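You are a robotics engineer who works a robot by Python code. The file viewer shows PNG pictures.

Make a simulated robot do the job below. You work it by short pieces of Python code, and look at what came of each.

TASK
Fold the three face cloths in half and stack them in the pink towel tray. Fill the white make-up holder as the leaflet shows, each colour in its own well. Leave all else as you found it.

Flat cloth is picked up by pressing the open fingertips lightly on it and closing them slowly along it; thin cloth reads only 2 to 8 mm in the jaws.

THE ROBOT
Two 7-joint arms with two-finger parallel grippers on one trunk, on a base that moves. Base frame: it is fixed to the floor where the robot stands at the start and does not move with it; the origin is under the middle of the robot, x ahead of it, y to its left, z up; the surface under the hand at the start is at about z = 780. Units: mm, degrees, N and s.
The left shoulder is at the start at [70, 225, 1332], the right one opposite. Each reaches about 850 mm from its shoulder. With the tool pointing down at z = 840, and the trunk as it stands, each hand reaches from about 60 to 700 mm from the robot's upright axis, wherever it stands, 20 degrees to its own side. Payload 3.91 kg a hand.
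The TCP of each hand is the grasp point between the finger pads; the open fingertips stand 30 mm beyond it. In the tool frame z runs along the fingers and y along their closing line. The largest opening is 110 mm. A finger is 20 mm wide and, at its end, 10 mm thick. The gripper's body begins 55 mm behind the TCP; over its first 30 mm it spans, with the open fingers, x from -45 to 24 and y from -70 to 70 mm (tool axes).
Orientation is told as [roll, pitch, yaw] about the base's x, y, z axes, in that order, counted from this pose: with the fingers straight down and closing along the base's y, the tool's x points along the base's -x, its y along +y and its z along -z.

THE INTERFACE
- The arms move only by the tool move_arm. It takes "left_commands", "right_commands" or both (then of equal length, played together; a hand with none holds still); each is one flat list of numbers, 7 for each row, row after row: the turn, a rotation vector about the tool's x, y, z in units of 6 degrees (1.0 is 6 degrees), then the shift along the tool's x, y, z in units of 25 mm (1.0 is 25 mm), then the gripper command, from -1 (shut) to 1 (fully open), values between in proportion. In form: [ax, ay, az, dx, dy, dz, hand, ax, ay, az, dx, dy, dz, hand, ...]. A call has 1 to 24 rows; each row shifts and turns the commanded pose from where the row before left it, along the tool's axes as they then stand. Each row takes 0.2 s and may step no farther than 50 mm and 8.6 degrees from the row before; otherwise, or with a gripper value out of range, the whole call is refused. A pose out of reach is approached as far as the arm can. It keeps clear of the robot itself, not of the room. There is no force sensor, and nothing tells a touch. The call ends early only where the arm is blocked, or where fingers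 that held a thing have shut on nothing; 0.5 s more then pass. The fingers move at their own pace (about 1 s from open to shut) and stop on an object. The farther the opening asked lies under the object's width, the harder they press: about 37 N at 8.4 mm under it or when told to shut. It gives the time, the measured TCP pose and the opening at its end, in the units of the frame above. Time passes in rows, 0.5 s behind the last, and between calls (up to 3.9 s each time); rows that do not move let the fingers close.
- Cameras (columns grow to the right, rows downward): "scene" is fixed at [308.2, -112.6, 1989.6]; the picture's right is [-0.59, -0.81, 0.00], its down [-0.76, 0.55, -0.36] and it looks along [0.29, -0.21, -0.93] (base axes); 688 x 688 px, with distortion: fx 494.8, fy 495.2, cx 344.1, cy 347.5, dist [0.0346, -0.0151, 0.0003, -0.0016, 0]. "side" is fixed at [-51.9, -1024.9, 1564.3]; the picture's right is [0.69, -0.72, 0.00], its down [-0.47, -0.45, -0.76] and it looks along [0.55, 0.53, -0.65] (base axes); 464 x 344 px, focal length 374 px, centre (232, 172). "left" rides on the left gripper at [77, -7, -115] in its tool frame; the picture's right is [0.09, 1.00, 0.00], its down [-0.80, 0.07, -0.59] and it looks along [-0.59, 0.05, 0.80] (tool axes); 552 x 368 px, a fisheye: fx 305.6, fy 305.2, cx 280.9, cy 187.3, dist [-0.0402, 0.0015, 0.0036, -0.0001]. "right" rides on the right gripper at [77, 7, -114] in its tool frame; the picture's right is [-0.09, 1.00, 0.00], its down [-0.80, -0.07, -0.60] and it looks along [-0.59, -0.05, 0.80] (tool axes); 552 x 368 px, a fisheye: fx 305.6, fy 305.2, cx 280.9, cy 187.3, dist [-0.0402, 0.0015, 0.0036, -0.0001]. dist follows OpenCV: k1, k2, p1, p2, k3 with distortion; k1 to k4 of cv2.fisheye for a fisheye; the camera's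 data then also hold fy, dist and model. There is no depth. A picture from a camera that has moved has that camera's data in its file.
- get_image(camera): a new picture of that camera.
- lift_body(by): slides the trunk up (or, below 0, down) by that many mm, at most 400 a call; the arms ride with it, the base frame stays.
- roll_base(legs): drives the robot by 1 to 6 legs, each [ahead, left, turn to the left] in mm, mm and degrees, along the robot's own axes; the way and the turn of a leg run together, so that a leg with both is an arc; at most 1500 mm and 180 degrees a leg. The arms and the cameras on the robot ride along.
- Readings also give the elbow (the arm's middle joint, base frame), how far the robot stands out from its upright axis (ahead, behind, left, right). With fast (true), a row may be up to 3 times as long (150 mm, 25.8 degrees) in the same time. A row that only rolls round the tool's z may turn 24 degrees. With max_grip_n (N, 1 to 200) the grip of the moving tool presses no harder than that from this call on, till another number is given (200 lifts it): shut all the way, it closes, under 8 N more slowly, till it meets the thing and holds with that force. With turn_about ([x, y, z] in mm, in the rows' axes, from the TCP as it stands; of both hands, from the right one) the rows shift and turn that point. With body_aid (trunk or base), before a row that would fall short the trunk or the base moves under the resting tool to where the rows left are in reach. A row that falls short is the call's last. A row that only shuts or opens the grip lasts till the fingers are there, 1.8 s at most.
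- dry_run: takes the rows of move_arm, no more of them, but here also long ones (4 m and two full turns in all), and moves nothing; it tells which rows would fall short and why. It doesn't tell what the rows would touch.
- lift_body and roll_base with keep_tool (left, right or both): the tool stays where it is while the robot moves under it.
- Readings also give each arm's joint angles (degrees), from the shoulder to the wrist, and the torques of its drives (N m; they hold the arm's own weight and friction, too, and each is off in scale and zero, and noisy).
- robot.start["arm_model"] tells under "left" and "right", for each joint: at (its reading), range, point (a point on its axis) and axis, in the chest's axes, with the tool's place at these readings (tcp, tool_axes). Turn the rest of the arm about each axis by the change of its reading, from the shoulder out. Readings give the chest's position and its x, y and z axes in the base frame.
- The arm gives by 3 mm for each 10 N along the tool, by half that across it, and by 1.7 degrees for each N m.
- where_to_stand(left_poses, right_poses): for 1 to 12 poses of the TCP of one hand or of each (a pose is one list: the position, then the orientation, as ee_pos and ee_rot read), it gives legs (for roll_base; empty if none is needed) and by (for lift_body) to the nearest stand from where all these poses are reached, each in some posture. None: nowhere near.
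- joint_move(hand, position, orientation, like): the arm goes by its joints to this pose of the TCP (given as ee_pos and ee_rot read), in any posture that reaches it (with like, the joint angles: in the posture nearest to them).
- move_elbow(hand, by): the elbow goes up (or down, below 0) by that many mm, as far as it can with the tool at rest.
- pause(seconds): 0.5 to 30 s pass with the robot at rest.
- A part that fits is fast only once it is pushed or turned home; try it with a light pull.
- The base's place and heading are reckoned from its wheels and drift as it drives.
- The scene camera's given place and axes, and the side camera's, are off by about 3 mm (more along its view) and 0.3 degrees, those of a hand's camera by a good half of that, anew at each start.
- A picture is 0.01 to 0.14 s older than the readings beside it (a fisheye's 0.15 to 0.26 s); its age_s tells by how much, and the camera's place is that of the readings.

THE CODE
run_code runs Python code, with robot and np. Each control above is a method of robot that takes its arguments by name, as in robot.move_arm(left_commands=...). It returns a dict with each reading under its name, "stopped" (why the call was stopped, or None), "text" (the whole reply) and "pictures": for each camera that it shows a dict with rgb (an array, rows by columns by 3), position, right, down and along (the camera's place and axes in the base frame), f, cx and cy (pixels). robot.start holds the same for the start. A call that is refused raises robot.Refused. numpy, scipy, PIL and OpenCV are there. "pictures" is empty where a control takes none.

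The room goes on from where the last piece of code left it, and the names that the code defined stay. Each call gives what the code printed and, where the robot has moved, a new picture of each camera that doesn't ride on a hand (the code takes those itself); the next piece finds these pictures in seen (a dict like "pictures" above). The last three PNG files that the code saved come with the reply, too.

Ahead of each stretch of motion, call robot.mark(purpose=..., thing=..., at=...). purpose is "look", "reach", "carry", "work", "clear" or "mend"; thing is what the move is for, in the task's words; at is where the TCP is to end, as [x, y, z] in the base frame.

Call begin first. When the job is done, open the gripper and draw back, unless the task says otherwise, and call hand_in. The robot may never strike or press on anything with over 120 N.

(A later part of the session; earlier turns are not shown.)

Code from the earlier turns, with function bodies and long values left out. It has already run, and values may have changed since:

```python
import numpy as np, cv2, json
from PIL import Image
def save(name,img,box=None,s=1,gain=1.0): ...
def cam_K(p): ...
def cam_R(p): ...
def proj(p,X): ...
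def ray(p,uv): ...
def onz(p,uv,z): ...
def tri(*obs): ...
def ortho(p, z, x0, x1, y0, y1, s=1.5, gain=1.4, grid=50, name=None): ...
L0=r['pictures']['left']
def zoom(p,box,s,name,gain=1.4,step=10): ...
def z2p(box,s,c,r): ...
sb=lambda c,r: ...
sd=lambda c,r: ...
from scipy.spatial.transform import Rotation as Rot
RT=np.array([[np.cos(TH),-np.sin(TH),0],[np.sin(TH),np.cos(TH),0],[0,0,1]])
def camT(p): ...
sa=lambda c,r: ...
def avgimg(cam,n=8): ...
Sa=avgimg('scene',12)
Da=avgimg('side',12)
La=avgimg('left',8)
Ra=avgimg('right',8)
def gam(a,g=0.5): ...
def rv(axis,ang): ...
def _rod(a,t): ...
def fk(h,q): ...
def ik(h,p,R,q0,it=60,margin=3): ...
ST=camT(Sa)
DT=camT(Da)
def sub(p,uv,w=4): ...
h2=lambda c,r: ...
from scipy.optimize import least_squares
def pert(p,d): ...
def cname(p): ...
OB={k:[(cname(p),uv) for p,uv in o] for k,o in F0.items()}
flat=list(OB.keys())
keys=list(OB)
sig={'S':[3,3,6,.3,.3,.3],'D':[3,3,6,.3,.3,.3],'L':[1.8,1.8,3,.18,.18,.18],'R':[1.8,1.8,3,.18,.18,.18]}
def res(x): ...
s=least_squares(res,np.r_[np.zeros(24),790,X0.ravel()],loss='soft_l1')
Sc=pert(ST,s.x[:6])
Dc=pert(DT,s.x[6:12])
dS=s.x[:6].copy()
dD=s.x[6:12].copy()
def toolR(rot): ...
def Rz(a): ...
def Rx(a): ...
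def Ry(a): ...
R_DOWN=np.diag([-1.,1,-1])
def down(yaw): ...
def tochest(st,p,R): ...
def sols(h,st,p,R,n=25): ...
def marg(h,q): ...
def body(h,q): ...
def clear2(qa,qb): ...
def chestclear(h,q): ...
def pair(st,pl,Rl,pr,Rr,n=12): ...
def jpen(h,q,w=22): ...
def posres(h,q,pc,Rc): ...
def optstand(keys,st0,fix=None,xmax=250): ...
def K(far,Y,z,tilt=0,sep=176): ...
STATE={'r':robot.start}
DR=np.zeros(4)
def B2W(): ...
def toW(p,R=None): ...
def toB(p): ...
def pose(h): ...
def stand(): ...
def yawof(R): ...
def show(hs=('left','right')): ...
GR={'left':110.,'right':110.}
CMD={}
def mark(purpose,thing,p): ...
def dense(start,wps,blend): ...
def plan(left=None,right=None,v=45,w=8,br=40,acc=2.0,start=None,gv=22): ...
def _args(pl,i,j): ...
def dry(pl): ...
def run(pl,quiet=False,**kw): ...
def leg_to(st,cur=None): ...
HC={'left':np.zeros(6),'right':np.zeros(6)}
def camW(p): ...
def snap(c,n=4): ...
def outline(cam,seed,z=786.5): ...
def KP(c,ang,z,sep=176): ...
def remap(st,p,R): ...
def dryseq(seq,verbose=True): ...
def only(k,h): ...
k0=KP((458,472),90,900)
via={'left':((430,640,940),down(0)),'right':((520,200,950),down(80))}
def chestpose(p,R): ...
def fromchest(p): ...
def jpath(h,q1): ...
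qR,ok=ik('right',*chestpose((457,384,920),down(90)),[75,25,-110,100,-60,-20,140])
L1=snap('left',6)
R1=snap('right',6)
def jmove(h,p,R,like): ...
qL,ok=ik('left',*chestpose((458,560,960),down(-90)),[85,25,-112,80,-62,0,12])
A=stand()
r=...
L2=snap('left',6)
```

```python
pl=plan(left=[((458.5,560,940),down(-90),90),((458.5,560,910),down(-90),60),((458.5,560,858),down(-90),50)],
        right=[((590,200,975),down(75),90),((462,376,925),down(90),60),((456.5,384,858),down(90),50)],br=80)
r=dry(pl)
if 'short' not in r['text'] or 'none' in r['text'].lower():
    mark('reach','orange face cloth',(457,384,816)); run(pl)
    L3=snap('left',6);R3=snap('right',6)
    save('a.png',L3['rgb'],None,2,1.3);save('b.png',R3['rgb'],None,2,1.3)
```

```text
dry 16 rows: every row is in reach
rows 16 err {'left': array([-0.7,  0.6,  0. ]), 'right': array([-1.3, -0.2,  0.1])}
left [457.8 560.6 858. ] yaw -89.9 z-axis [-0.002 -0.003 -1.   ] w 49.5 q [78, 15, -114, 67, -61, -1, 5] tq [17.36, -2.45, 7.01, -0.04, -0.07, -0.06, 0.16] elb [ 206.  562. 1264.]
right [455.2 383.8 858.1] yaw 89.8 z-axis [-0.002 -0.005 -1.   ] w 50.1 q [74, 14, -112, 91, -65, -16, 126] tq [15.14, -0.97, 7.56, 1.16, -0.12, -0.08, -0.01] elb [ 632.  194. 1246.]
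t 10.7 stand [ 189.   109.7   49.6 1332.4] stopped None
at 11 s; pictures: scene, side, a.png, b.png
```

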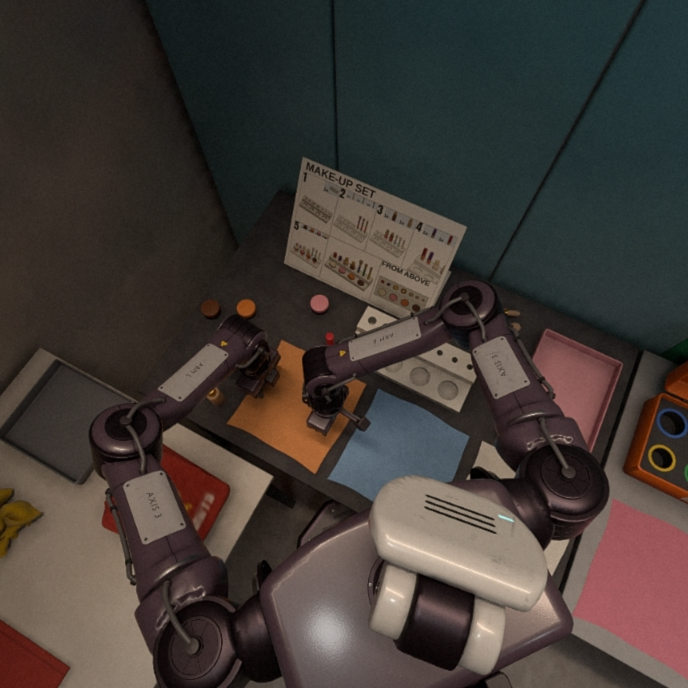

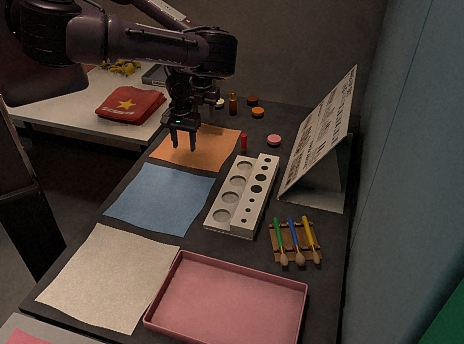

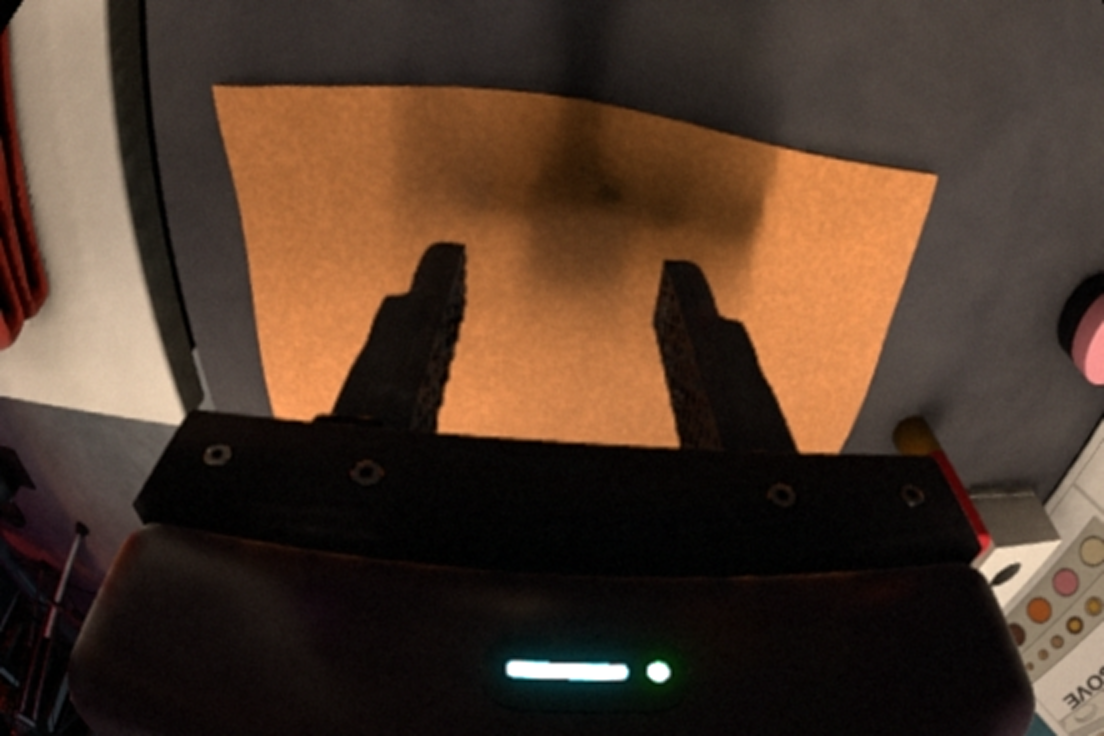

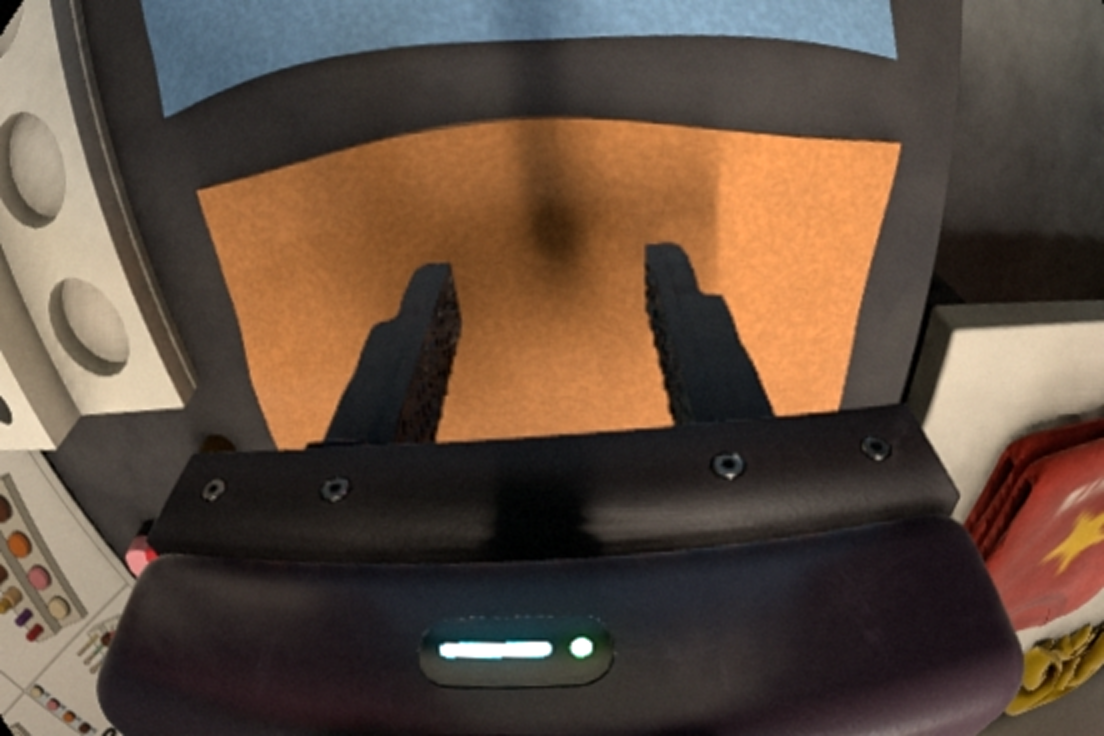

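```python
def tile(items,name,s=8,half=(28,32),g=0.6,cols=4,marks=None):
    T=[]
    for i,(p,(u,v)) in enumerate(items):
        u0=int(round(u))-half[0];v0=int(round(v))-half[1]
        a=cv2.copyMakeBorder(p['rgb'].astype(np.float32),200,200,200,200,cv2.BORDER_CONSTANT)[v0+200:v0+200+2*half[1],u0+200:u0+200+2*half[0]]
        a=np.ascontiguousarray(cv2.resize(gam(a,g).astype(np.float32),None,fx=s,fy=s,interpolation=cv2.INTER_CUBIC).clip(0,255).astype(np.uint8))
        for uu in range((u0//10+1)*10,u0+2*half[0],10):
            c=int((uu-u0+.5)*s); cv2.line(a,(c,0),(c,8),(0,255,255),1); cv2.putText(a,str(uu),(c-10,20),0,0.35,(0,255,255),1)
        for vv in range((v0//10+1)*10,v0+2*half[1],10):
            c=int((vv-v0+.5)*s); cv2.line(a,(0,c),(8,c),(0,255,255),1); cv2.putText(a,str(vv),(10,c+4),0,0.35,(0,255,255),1)
        if marks:
            for (uu,vv) in marks[i]: cv2.circle(a,(int(round((uu-u0+.5)*s)),int(round((vv-v0+.5)*s))),2,(0,255,0),-1)
        T.append(a)
    while len(T)%cols: T.append(T[0]*0)
    Image.fromarray(np.vstack([np.hstack(T[i:i+cols]) for i in range(0,len(T),cols)])).save(name)
def tp(p,xyz): return proj(p,p['tool'][0]+np.atleast_2d(xyz)@p['tool'][1].T)
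items=[];mk=[]
for p in(L2,L3,R1,R3):
    for sgn in(-1,1):
        uv=tp(p,[[10,sgn*p['w']/2,30],[-10,sgn*p['w']/2,30]]); items.append((p,uv.mean(0))); mk.append(uv); print(p['hand'],p['w'],uv.round(1).tolist())
tile(items,'a.png',marks=mk,half=(22,30))
```

```text
left 110.1 [[180.7, 116.7], [183.2, 149.3]]
left 110.1 [[385.0, 132.8], [376.4, 163.5]]
left 49.5 [[236.9, 118.8], [236.3, 152.1]]
left 49.5 [[331.9, 126.4], [325.8, 158.8]]
right 110.1 [[181.3, 136.1], [189.7, 166.3]]
right 110.1 [[383.3, 120.2], [380.7, 152.1]]
right 50.1 [[233.2, 130.7], [239.2, 162.5]]
right 50.1 [[328.1, 123.2], [328.6, 155.8]]
at 11 s; pictures: a.png
```

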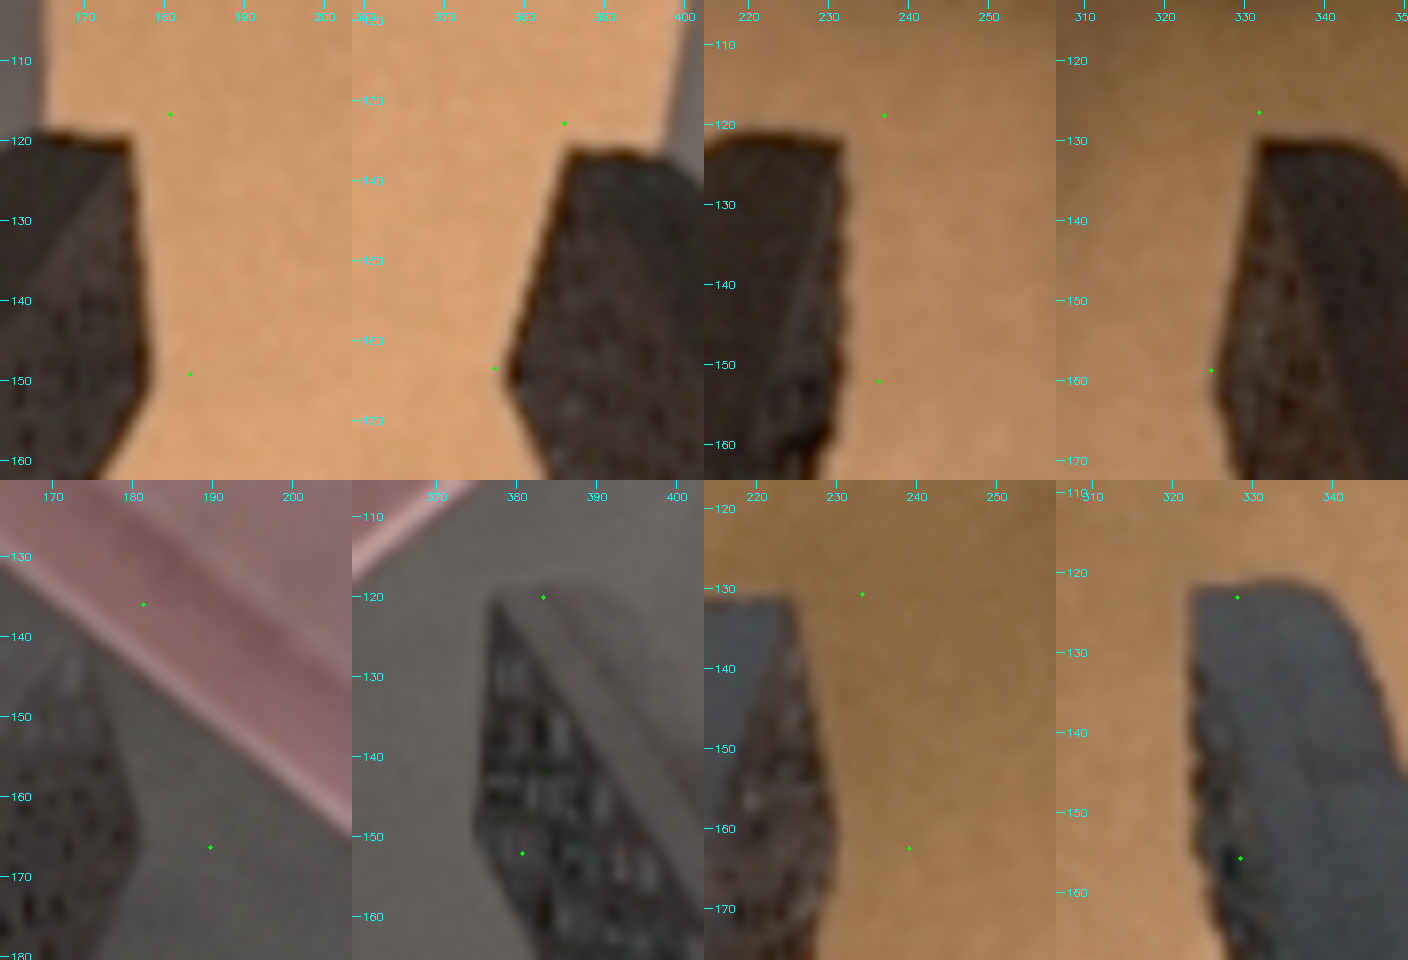

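```python
for p,h in((La,'left'),(Ra,'right')):
    p['raw']={k:p[k] for k in p if k not in('rgb','raw')}; p['hand']=h
IMG={'La':La,'Ra':Ra,'L1':L1,'R1':R1,'L2':L2,'L3':L3,'R3':R3}; SI={'La':0,'Ra':0,'L1':1,'R1':1,'L2':1,'L3':1,'R3':1}
FE={k:Xi for k,Xi in zip(keys,s.x[25:].reshape(-1,3))}
OBS=[({'S':'S','D':'D','L':'La','R':'Ra'}[c],k,np.array(uv)) for k in keys for c,uv in OB[k]]
new={'L1':{'or_FR':(308,124),'bl_FL':(267,91),'or_FL':(577,430),'or_NL':(923,250)},
'R1':{'wh_FL':(928,92),'bl_FR':(953,124),'bl_FL':(1044,359),'or_FR':(1050,373),'or_FL':(1072,489),'hFR':(951,218)},
'L2':{'or_NL':(315,44),'or_FL':(831,107)},'L3':{'or_NL':(212,85),'or_FL':(938,175)},
'R3':{'or_FR':(196,190),'or_NR':(902,143),'bl_FL':(164,119),'bl_NL':(897,59),'hFL':(185,407)}}
items=[];mk=[]
for im,d in new.items():
    for k,cr in d.items():
        uv=h2(*cr); u2=sub(IMG[im],uv,4) if k[0]!='h' else np.array(uv); OBS.append((im,k,u2)); items.append((IMG[im],u2)); mk.append([u2])
tile(items,'a.png',marks=mk,half=(12,12),cols=7)
TIPS=[('left',110.1,-1,1,(176.0,119.5)),('left',110.1,1,1,(385.3,135.8)),('left',110.1,-1,-1,(178.7,150.5)),('left',110.1,1,-1,(377.3,164.8)),
('left',49.5,-1,1,(232.2,121.3)),('left',49.5,1,1,(331.4,129.7)),('left',49.5,1,-1,(325.7,161)),
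('right',110.1,-1,1,(172.8,138.2)),('right',110.1,1,1,(376.7,119.5)),('right',110.1,-1,-1,(181,166)),('right',110.1,1,-1,(374.3,150)),
('right',50.1,-1,1,(224.3,131)),('right',50.1,1,1,(322.0,121.8)),('right',50.1,-1,-1,(230.3,162))]
TOOLCAM={}
for h,p,rr in(('left',La,robot.start),('right',Ra,robot.start)):
    Rt=toolR(rr[h+'_ee_rot']); q=dict(p['raw']); q['position']=Rt.T@(p['raw']['position']-np.array(rr[h+'_ee_pos']))
    for k in('right','down','along'): q[k]=Rt.T@p['raw'][k]
    TOOLCAM[h]=q; print(h,{k:np.round(q[k],3) for k in('position','right','down','along')})
def driftcam(raw,d):
    A_=Rz(d[2])@RT.T; q=dict(raw); q['position']=A_@np.array(raw['position'])+[d[0],d[1],0]
    for k in('right','down','along'): q[k]=A_@np.array(raw[k])
    return q
STD={0:np.zeros(3),1:np.zeros(3)}; ZC=786.7
rawS={k:Sa[k] for k in Sa if k!='rgb'};rawD={k:Da[k] for k in Da if k!='rgb'}
FLAT={k:'cloth' for k in flat}; PL={'cloth':786.7}
def BA(verbose=True):
    global dS,dD,Sc,Dc,TIPG
    fk_=sorted({o[1] for o in OBS}); ss=[i for i in STD if i]; ims=sorted({o[0] for o in OBS if o[0] in IMG}); pls=sorted(PL)
    by={}
    for im,k,uv in OBS: by.setdefault(im,[]).append((fk_.index(k),uv))
    n0=27;n1=n0+3*len(ss);n2=n1+6*len(ims);n3=n2+len(pls)
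    def cams_(x):
        C={'S':pert(camT(rawS),x[0:6]),'D':pert(camT(rawD),x[6:12])}; hc={'left':x[12:18],'right':x[18:24]}
        dr={0:np.zeros(3),**{i:x[n0+3*j:n0+3*j+3] for j,i in enumerate(ss)}}
        for j,im in enumerate(ims): C[im]=pert(pert(driftcam(IMG[im]['raw'],dr[SI[im]]),hc[IMG[im]['hand']]),x[n1+6*j:n1+6*j+6])
        return C,hc,dr
    def f(x):
        C,hc,dr=cams_(x); X=x[n3:].reshape(-1,3)
        r=[x[0:6]/sig['S'],x[6:12]/sig['D'],x[12:18]/sig['L'],x[18:24]/sig['L'],(x[24:27]-[9.5,30,0])/[1,0.7,0.5],x[n0:n1]/np.tile([20,20,2],len(ss)),x[n1:n2]/np.tile([.5,.5,.5,.08,.08,.08],len(ims))]
        for im,o in by.items(): r.append(((proj(C[im],X[[a for a,b in o]])-np.array([b for a,b in o]))/0.5).ravel())
        r.append([(X[fk_.index(k),2]-x[n2+pls.index(g)])/0.4 for k,g in FLAT.items() if k in fk_])
        tc={h:pert(TOOLCAM[h],hc[h]) for h in hc}
        for h,w,sy,sx,uv in TIPS: r.append((proj(tc[h],[sx*x[24],sy*(w/2+x[26]),x[25]])[0]-uv)/(0.5 if sx>0 else 1.5))
        return np.concatenate(r)
    x0=np.r_[dS,dD,HC['left'],HC['right'],9.5,30,0,np.ravel([STD[i] for i in ss]),np.zeros(6*len(ims)),[PL[g] for g in pls],np.ravel([FE[k] for k in fk_])]
    s_=least_squares(f,x0,loss='soft_l1',max_nfev=40); x=s_.x; C,hc,dr=cams_(x)
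    dS,dD=x[0:6].copy(),x[6:12].copy(); HC.update({h:hc[h].copy() for h in hc}); STD.update(dr); TIPG=x[24:27]
    Sc=pert(ST,dS);Dc=pert(DT,dD); sdv=np.sqrt(np.diag(np.linalg.inv(s_.jac.T@s_.jac)))
    for j,g in enumerate(pls): PL[g]=x[n2+j]
    for k,Xi in zip(fk_,x[n3:].reshape(-1,3)): FE[k]=Xi
    for im in ims: IMG[im].update({k:C[im][k] for k in('position','right','down','along')})
    if verbose:
        print('cost',s_.cost,'S',dS.round(2),'D',dD.round(2)); print('HC',{h:v.round(2) for h,v in HC.items()},'tip',TIPG.round(2)); print('drift',{i:v.round(2) for i,v in STD.items()}); print('planes',{g:(round(PL[g],2),round(sdv[n2+j],2)) for j,g in enumerate(pls)})
        for im,k,uv in OBS:
            e=proj(C[im],FE[k])[0]-uv
            if np.abs(e).max()>1.2: print('  big',im,k,e.round(1))
BA()
for k in FE: print(k,FE[k].round(1))
```

```text
left {'position': array([  79.8  ,   -7.001, -114.212]), 'right': array([0.086, 0.996, 0.002]), 'down': array([-0.8  ,  0.07 , -0.595]), 'along': array([-0.593,  0.05 ,  0.804])}
right {'position': array([  77.391,    6.236, -115.044]), 'right': array([-0.089,  0.996,  0.001]), 'down': array([-0.8  , -0.071, -0.596]), 'along': array([-0.594, -0.053,  0.803])}
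cost 32.910948465830764 S [-1.16  1.25  8.79 -0.23 -0.21  0.1 ] D [-1.05  1.97 -0.01 -0.06 -0.    0.02]
HC {'left': array([0.46, 2.94, 3.8 , 0.08, 0.01, 0.03]), 'right': array([ 3.79,  0.18, -1.04, -0.07,  0.09,  0.45])} tip [ 9.7  29.94  1.07]
drift {0: array([0., 0., 0.]), 1: array([-2.27, -1.24,  0.23])}
planes {'cloth': (np.float64(787.28), np.float64(1.05))}
  big D wh_FL [-0.1 -2.1]
  big S leafTR [ 0.  -1.8]
or_NR [327.2 356.6 787.1]
or_FR [577.7 348.4 787.2]
bl_NL [330.9 326.2 787.1]
bl_FL [582.3 317.5 787.7]
bl_NR [325.6  78.1 787.3]
bl_FR [576.9  68.6 787.3]
wh_FL [580.9  37.9 787.2]
wh_NL [329.1  46.7 787.3]
wh_FR [ 575.3 -210.9  787.4]
or_FL [583.  596.8 787.3]
or_NL [332.  604.7 787.3]
h1 [724.8 406.5 827.7]
h7 [723.3 139.1 826.5]
hFR [615.7 115.4 800.6]
hFL [615.  434.1 801.6]
leafTL [ 934.2  705.5 1044.8]
leafTR [ 935.1  288.5 1049.5]
cream [444.6 736.5 809.4]
brown [568.6 799.7 808.7]
at 11 s; pictures: a.png
```

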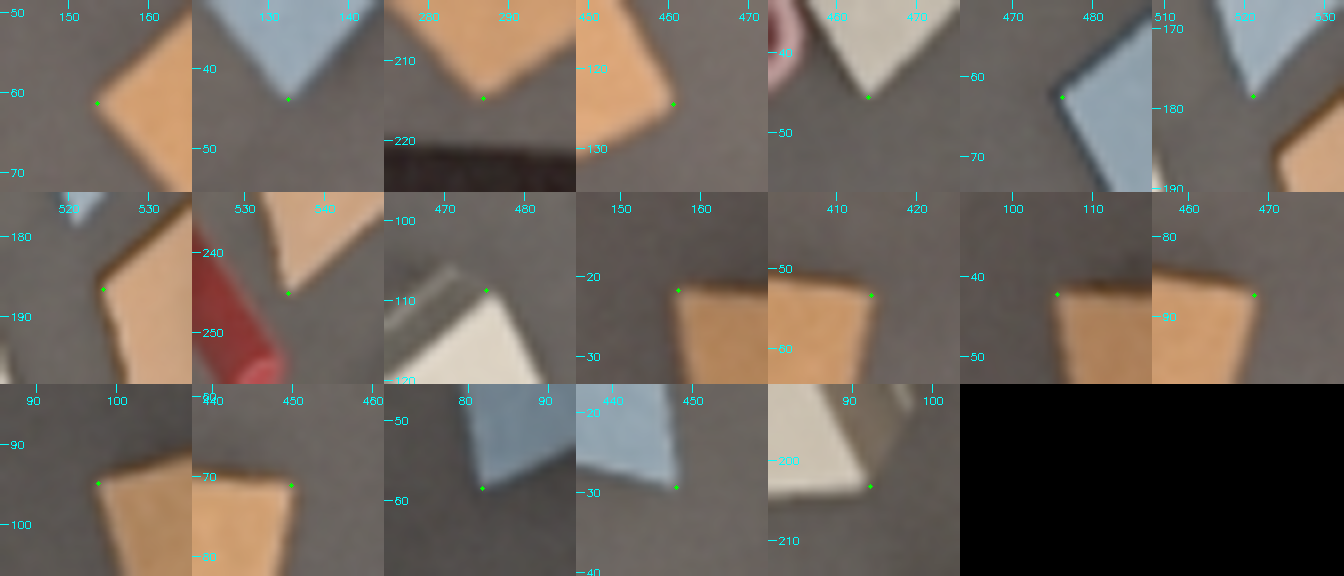

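```python
for k in('L1','L2','L3','R1','R3'):
    p=IMG[k]; q=camT(p['raw']); P_,R_=p['tool']
    print(k,(R_.T@(q['position']-P_)).round(2),(R_.T@q['along']).round(4),(R_.T@q['right']).round(4))
print(robot.start['pictures']['left']['position'],La['raw']['position'],L0['position'])
print(robot.get_image(camera='left')['text'])
print(STATE['r']['text'])
for h in('left','right'):
    print(h,fromchest(fk(h,STATE['r'][h+'_joint angles'])[0]).round(1),pose(h)[0].round(1))
```

```text
L1 [  79.72   -7.74 -114.07] [-0.5938  0.0515  0.8029] [8.690e-02 9.962e-01 4.000e-04]
L2 [  74.4    -7.85 -114.14] [-0.592   0.0534  0.8041] [ 0.0869  0.9963 -0.002 ]
L3 [  74.38   -7.71 -114.25] [-0.592   0.0519  0.8043] [ 8.670e-02  9.962e-01 -6.000e-04]
R1 [  77.11    6.01 -115.04] [-0.5926 -0.0532  0.8038] [-8.860e-02  9.961e-01  7.000e-04]
R3 [  77.38    6.69 -115.08] [-0.5918 -0.0551  0.8042] [-0.0894  0.996   0.0024]
[ 364.   -16.7 1086.3] [ 364.   -16.7 1086.3] [ 364.   -16.7 1086.3]
taken
t: 10.7
left_ee_pos: [706.0, -159.6, 858.0]
left_ee_rot: [-0.1, -0.2, -153.4]
left_width: 49.5
left_joint angles: [78.0, 14.7, -113.6, 67.1, -61.1, -0.8, 5.1]
left_joint torques: [17.36, -2.45, 7.01, -0.04, -0.07, -0.06, 0.16]
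left_elbow: [595.0, 67.0, 1264.0]
right_ee_pos: [546.6, -236.1, 858.1]
right_ee_rot: [0.1, 0.3, 26.3]
right_width: 50.1
right_joint angles: [74.4, 14.1, -112.0, 91.3, -64.6, -15.7, 126.5]
right_joint torques: [15.14, -0.97, 7.56, 1.16, -0.12, -0.08, -0.01]
right_elbow: [456.0, -479.0, 1246.0]
left joints allow a turn about the tool's z of: [200.0, -340.0]
right joints allow a turn about the tool's z of: [50.0, -320.0]
trunk travel left (down, up): [-827.0, 113.0]
robot x, y, heading: [182.5, -120.2, -13.9]
stands out: [600.0, 260.0, 360.0, 350.0]
chest position: [186.6, -123.5, 1332.4]
chest axes: [[0.9708, -0.2397, -0.0047], [0.2397, 0.9708, -0.0002], [0.0046, -0.001, 1.0]]
left [454.4 560.5 858.8] [457.8 560.6 858. ]
right [452.1 383.8 859. ] [455.2 383.8 858.1]
at 11 s; pictures: none, as the robot has not moved
```

```python
for h,pos in(('left',[77,-7,-115]),('right',[77,7,-114.5])):
    TOOLCAM[h]['position']=np.array(pos,float)
    U,_,Vt=np.linalg.svd(cam_R(TOOLCAM[h])); TOOLCAM[h]['right'],TOOLCAM[h]['down'],TOOLCAM[h]['along']=U@Vt
def rawfromtool(h,pb,Rb):
    q=dict(TOOLCAM[h]); q['position']=pb+Rb@TOOLCAM[h]['position']
    for k in('right','down','along'): q[k]=Rb@TOOLCAM[h][k]
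    return q
for k,p in IMG.items():
    h=p['hand']
    if k in('La','Ra'): pb,Rb=np.array(robot.start[h+'_ee_pos']),toolR(robot.start[h+'_ee_rot'])
    else: pb,Rb=RT@p['tool'][0],RT@p['tool'][1]
    p['raw']=rawfromtool(h,pb,Rb)
def snap(c,n=5):
    p=avgimg(c,n)
    if c=='scene': return pert(camT(p),dS)
    if c=='side': return pert(camT(p),dD)
    r=STATE['r']; raw=rawfromtool(c,np.array(r[c+'_ee_pos']),toolR(r[c+'_ee_rot']))
    q=pert(camW(raw),HC[c]); q['rgb']=p['rgb']; q['raw']=raw; q['tool']=pose(c); q['w']=r[c+'_width']; q['hand']=c; q['DR']=DR.copy(); return q
BA()
for k in FE: print(k,FE[k].round(1))
def setdrift(d): DR[:]=[d[0],d[1],0,d[2]]
setdrift(STD[1]); show()
for sd_ in((457,475),): outline(Sc,sd_,PL['cloth'])
```

```text
cost 29.20403528188099 S [-0.93  1.16  6.99 -0.16 -0.28  0.14] D [-0.68  2.54 -1.49 -0.06  0.07  0.03]
HC {'left': array([ 0.44, -0.12,  3.98, -0.07,  0.09,  0.06]), 'right': array([ 3.13,  0.17, -0.27, -0.09,  0.04,  0.42])} tip [ 9.49 29.75  0.72]
drift {0: array([0., 0., 0.]), 1: array([-1.8 , -1.09,  0.2 ])}
planes {'cloth': (np.float64(785.1), np.float64(1.04))}
  big D wh_FL [-0.1 -2.1]
  big S leafTR [ 0.  -1.8]
or_NR [327.6 358.1 785. ]
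or_FR [579.1 350.  785. ]
bl_NL [331.4 327.6 785. ]
bl_FL [583.7 318.9 785.7]
bl_NR [325.9  79.2 785.1]
bl_FR [577.8  69.7 785.1]
wh_FL [581.8  38.9 785.1]
wh_NL [329.4  47.7 785.2]
wh_FR [ 576.1 -210.7  785.2]
or_FL [584.7 600.1 785. ]
or_NL [332.4 608.2 785. ]
h1 [726.6 408.4 825.8]
h7 [724.8 140.1 824.6]
hFR [616.7 116.5 798.6]
hFL [616.6 435.9 799.7]
leafTL [ 936.9  708.1 1043.9]
leafTR [ 937.3  289.5 1048.6]
cream [445.7 740.  807.1]
brown [570.2 803.5 806.4]
left [454.1 561.1 858. ] yaw -89.7 z-axis [-0.002 -0.003 -1.   ] w 49.5 q [78, 15, -114, 67, -61, -1, 5] tq [17.36, -2.45, 7.01, -0.04, -0.07, -0.06, 0.16] elb [ 202.  562. 1264.]
right [452.1 384.3 858.1] yaw 90.0 z-axis [-0.002 -0.005 -1.   ] w 50.1 q [74, 14, -112, 91, -65, -16, 126] tq [15.14, -0.97, 7.56, 1.16, -0.12, -0.08, -0.01] elb [ 630.  195. 1246.]
t 10.7 stand [ 186.8  109.3   49.8 1332.4] stopped None
centroid 459.9 476.1 area side 249.4
   -110 X 328.0 579.0 453.5 | Y 358.5 606.5 482.5
   -88 X 331.5 579.5 455.5 | Y 357.5 604.5 481.0
   -44 X 336.0 585.0 460.5 | Y 352.5 603.0 477.75
   0 X 335.5 589.0 462.25 | Y 347.5 601.0 474.25
   44 X 338.0 587.5 462.75 | Y 348.0 597.0 472.5
   88 X 339.0 584.5 461.75 | Y 350.0 596.0 473.0
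   110 X 336.0 584.5 460.25 | Y 350.5 597.5 474.0
at 11 s; pictures: none, as the robot has not moved
```

```python
def nudge(left=None,right=None,n=1,g=None,**kw):
    a={}
    for h,d in(('left',left),('right',right)):
        if d is None: continue
        R=pose(h)[1]; gg=GR[h] if g is None else g
        a[h+'_commands']=[float(x) for x in np.tile(np.r_[0,0,0,R.T@np.array(d,float)/25/n,gg/55-1],n)]; GR[h]=gg
    r=robot.move_arm(**a,**kw); STATE['r']=r
    if r['stopped']: print('STOP',r['stopped'])
    return r
def brief(hs=('left','right')):
    print(' | '.join(f"{h} {pose(h)[0].round(1)} w {STATE['r'][h+'_width']} tq {np.round(STATE['r'][h+'_joint torques'][:6],1)}" for h in hs))
mark('reach','orange face cloth',(457,388,814))
run(plan(left=[((459.5,564,818),down(-90),50)],right=[((457,388,818),down(90),50)],v=15)); brief()
for i in range(2):
    nudge((0,0,-2),(0,0,-2)); brief()
L4=snap('left');R4=snap('right')
save('a.png',L4['rgb'],(130,30,430,230),3,1.3);save('b.png',R4['rgb'],(130,30,430,230),3,1.3)
```

```text
rows 5 err {'left': array([ 0.3, -0.9, -0.2]), 'right': array([0.3, 0.2, 0.4])}
left [459.8 563.1 817.8] yaw -90.2 z-axis [ 0.     0.007 -1.   ] w 49.5 q [74, 10, -116, 58, -57, 0, 2] tq [17.47, -2.2, 6.25, 0.14, 0.06, -0.09, 0.13] elb [ 216.  545. 1239.]
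right [457.3 388.2 818.4] yaw 90.0 z-axis [ 0.002  0.003 -1.   ] w 50.1 q [71, 12, -115, 85, -59, -16, 122] tq [14.64, -1.5, 7.48, 1.4, 0.06, -0.09, -0.05] elb [ 620.  198. 1228.]
t 11.9 stand [ 186.8  109.3   49.8 1331.2] stopped None
left [459.8 563.1 817.8] w 49.5 tq [17.5 -2.2  6.2  0.1  0.1 -0.1] | right [457.3 388.2 818.4] w 50.1 tq [14.6 -1.5  7.5  1.4  0.1 -0.1]
left [459.7 563.2 816. ] w 49.5 tq [17.5 -2.   6.2  0.2 -0.  -0. ] | right [456.9 388.  816.4] w 50.1 tq [14.6 -1.5  7.1  0.7  0.   0.1]
left [459.7 563.4 814.8] w 49.5 tq [16.7 -2.8  5.5 -0.6  0.1 -0. ] | right [456.6 387.6 815. ] w 50.1 tq [14.4 -1.8  7.   0.9 -0.1 -0. ]
at 13 s; pictures: scene, side, a.png, b.png
```

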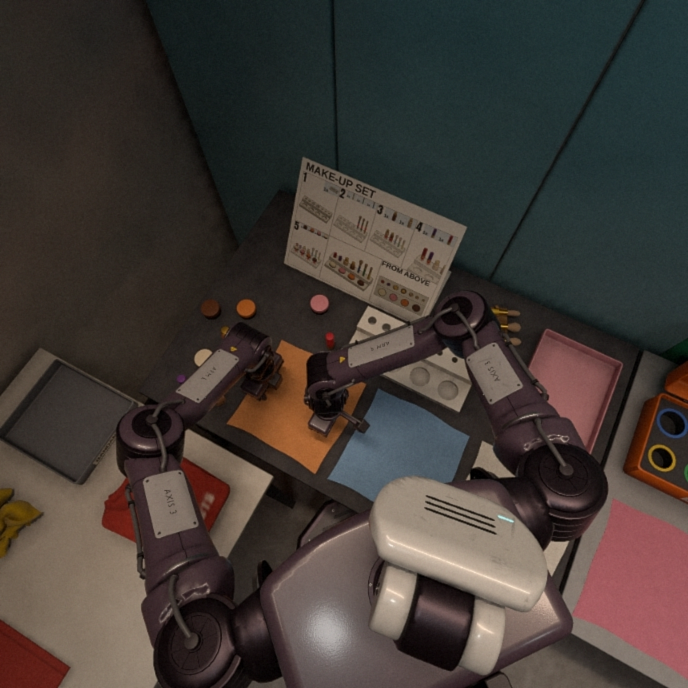

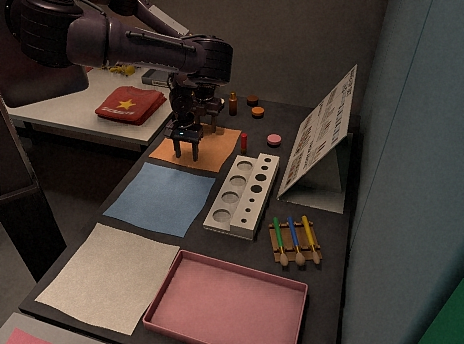

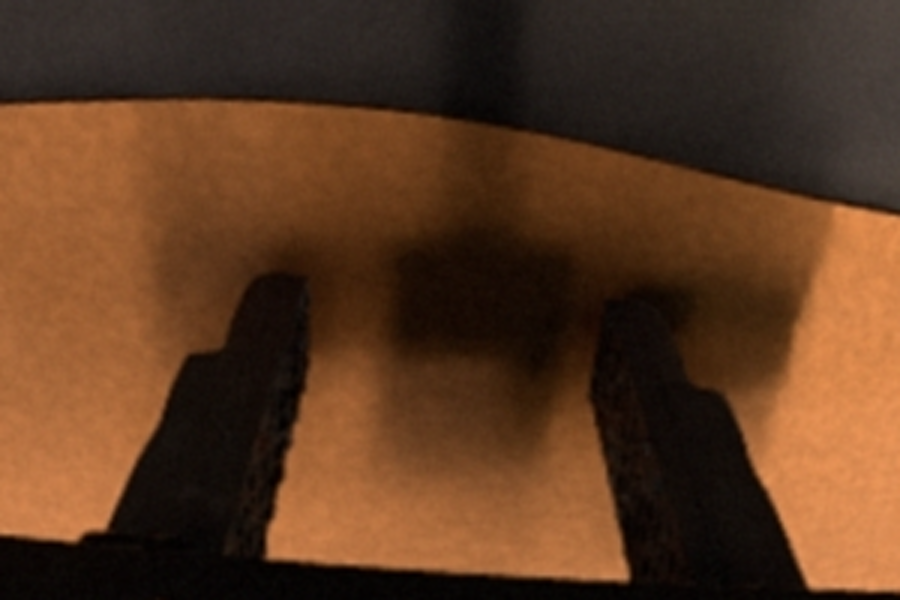

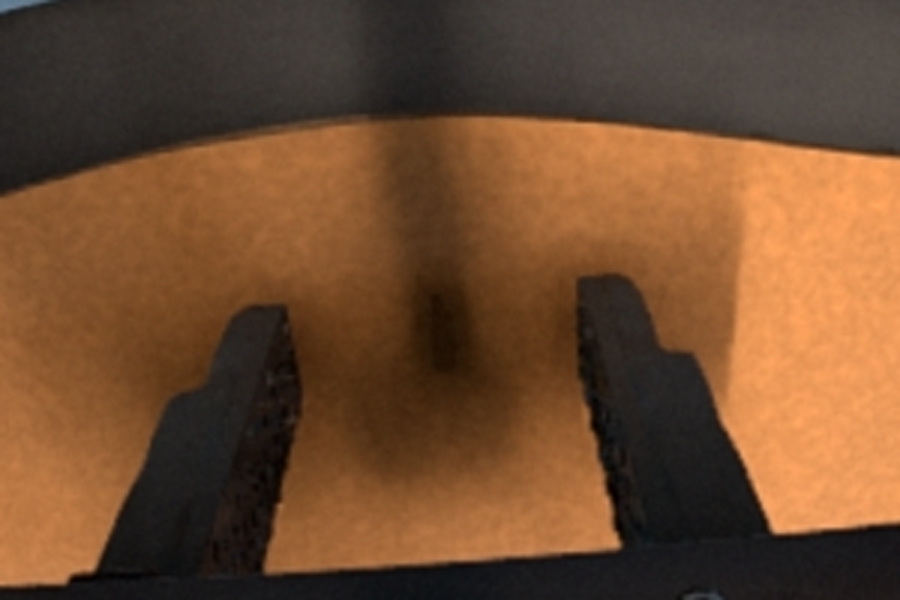

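```python
def pinch(dz=-1,w0=50,hs=('left','right')):
    a={}
    for h in hs:
        rows=[[0,0,0,0,0,-dz/25,w0/55-1]] if dz else []
        for w in np.linspace(w0,0,11)[1:]: rows.append([0,0,0,0,0,0,w/55-1])
        a[h+'_commands']=[float(x) for x in np.ravel(rows)]; GR[h]=0
    r=robot.move_arm(**a); STATE['r']=r; print(r['stopped']); brief(hs)
mark('work','orange face cloth',(457,388,814))
pinch(-1)
L4=snap('left');R4=snap('right')
save('a.png',L4['rgb'],None,2,1.3);save('b.png',R4['rgb'],None,2,1.3); save('c.png',snap('side')['rgb'],(120,90,280,210),6,1.4)
```

```text
None
left [458.1 563.4 814.5] w 6.9 tq [16.5 -3.4  6.3 -0.6  1.2 -0.2] | right [456.7 387.9 814.5] w 5.7 tq [14.4 -1.   6.4  0.9 -0.3 -0.1]
at 21 s; pictures: scene, side, a.png, b.png, c.png
```

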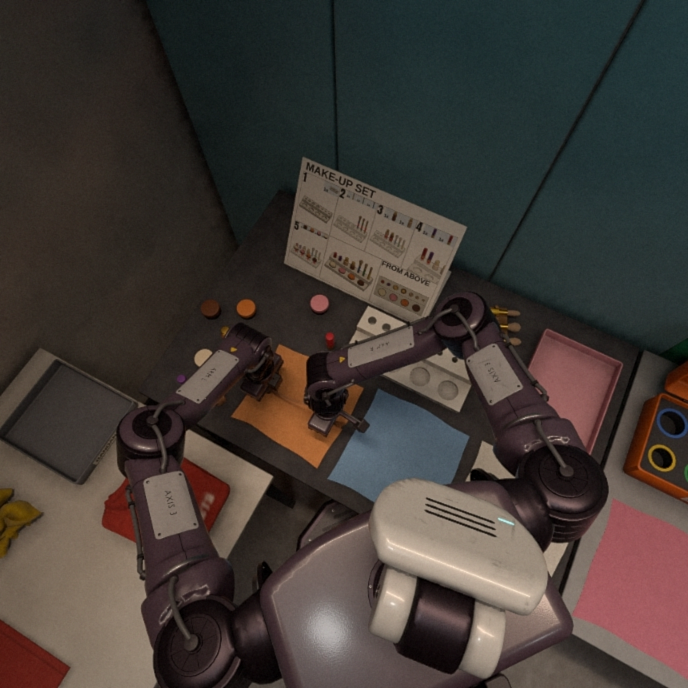

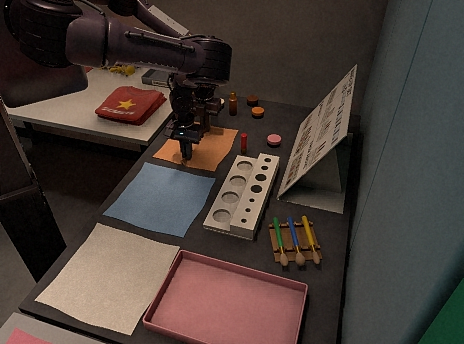

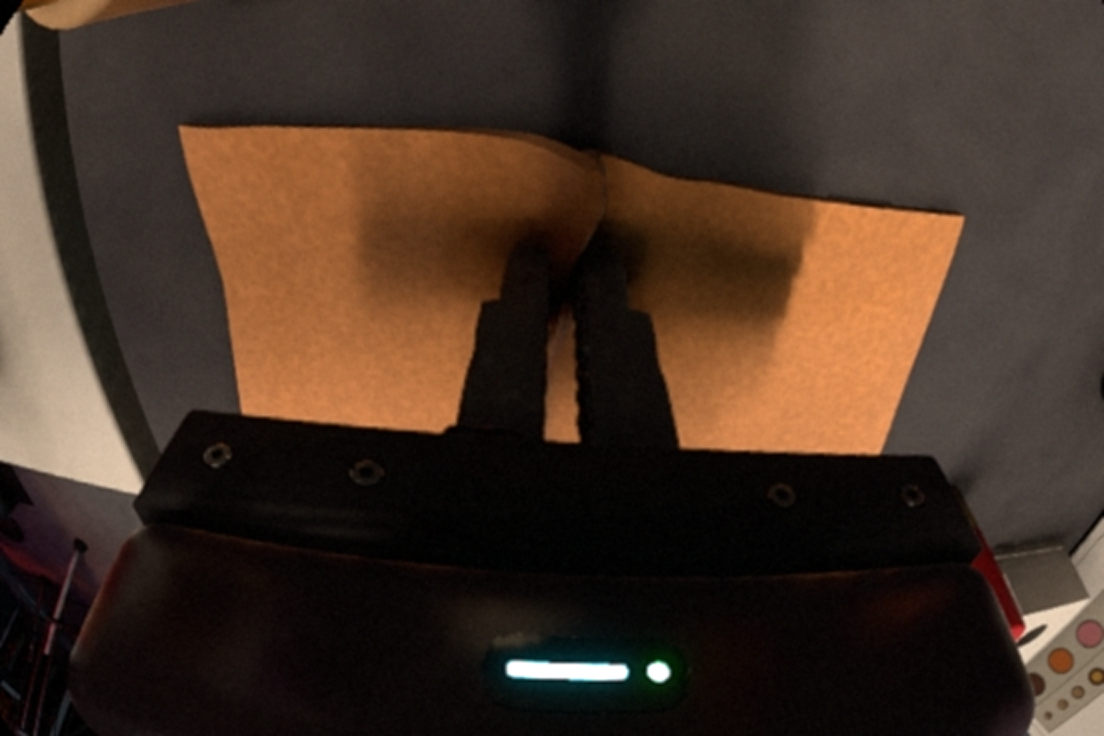

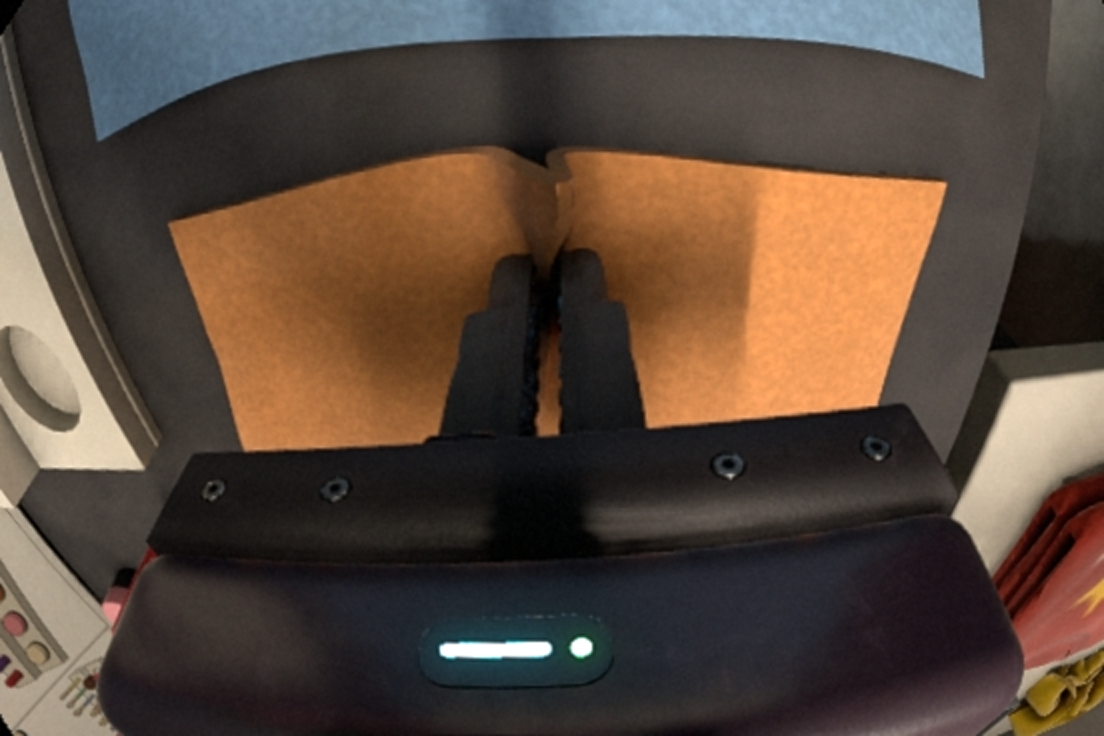

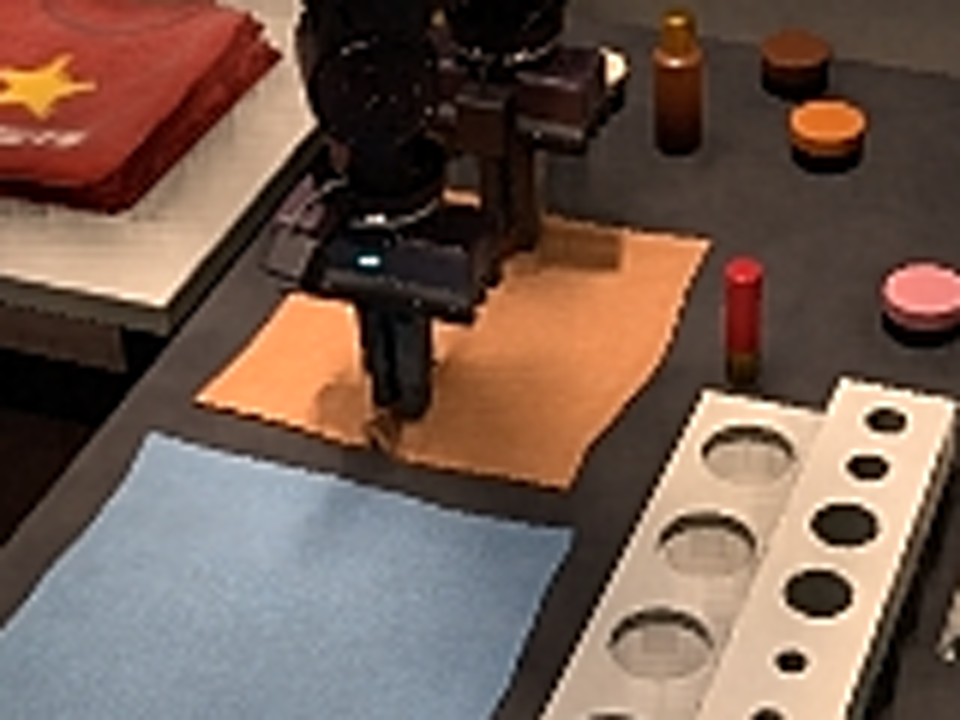

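```python
print(onz(L4,[h2(178,125),h2(965,215)],785).round(1),onz(R4,[h2(168,222),h2(947,182)],785).round(1))
pl=plan(left=[((458,562,1015),down(-90),0)],right=[((457,388,1015),down(90),0)],v=22,acc=3)
dry(pl)
mark('work','orange face cloth',(457,388,1015)); run(pl)
L5=snap('left');R5=snap('right')
save('a.png',L5['rgb'],None,2,1.3);save('b.png',R5['rgb'],None,2,1.3); save('c.png',snap('side')['rgb'],(120,30,280,190),6,1.4)
```

```text
[[351.7 608.1 785. ]
 [571.8 600.7 785. ]] [[566.1 351.2 785. ]
 [341.1 360.6 785. ]]
dry 13 rows: every row is in reach
rows 13 err {'left': array([ 1.6,  0.3, -1. ]), 'right': array([-0.3, -0.6, -1.1])}
left [ 459.6  562.3 1014. ] yaw -89.8 z-axis [-0.003  0.002 -1.   ] w 5.7 q [99, 19, -113, 84, -71, 10, 15] tq [17.41, -1.14, 8.01, -1.41, -0.12, -0.05, 0.07] elb [ 184.  578. 1369.]
right [ 456.7  387.4 1013.9] yaw 90.1 z-axis [ 0.  0. -1.] w 5.4 q [99, 17, -110, 109, -71, 2, 141] tq [14.43, 0.04, 8.39, -1.4, -0.14, 0.11, -0.01] elb [ 645.  191. 1371.]
t 24.2 stand [ 186.8  109.3   49.8 1331.9] stopped None
at 26 s; pictures: scene, side, a.png, b.png, c.png
```

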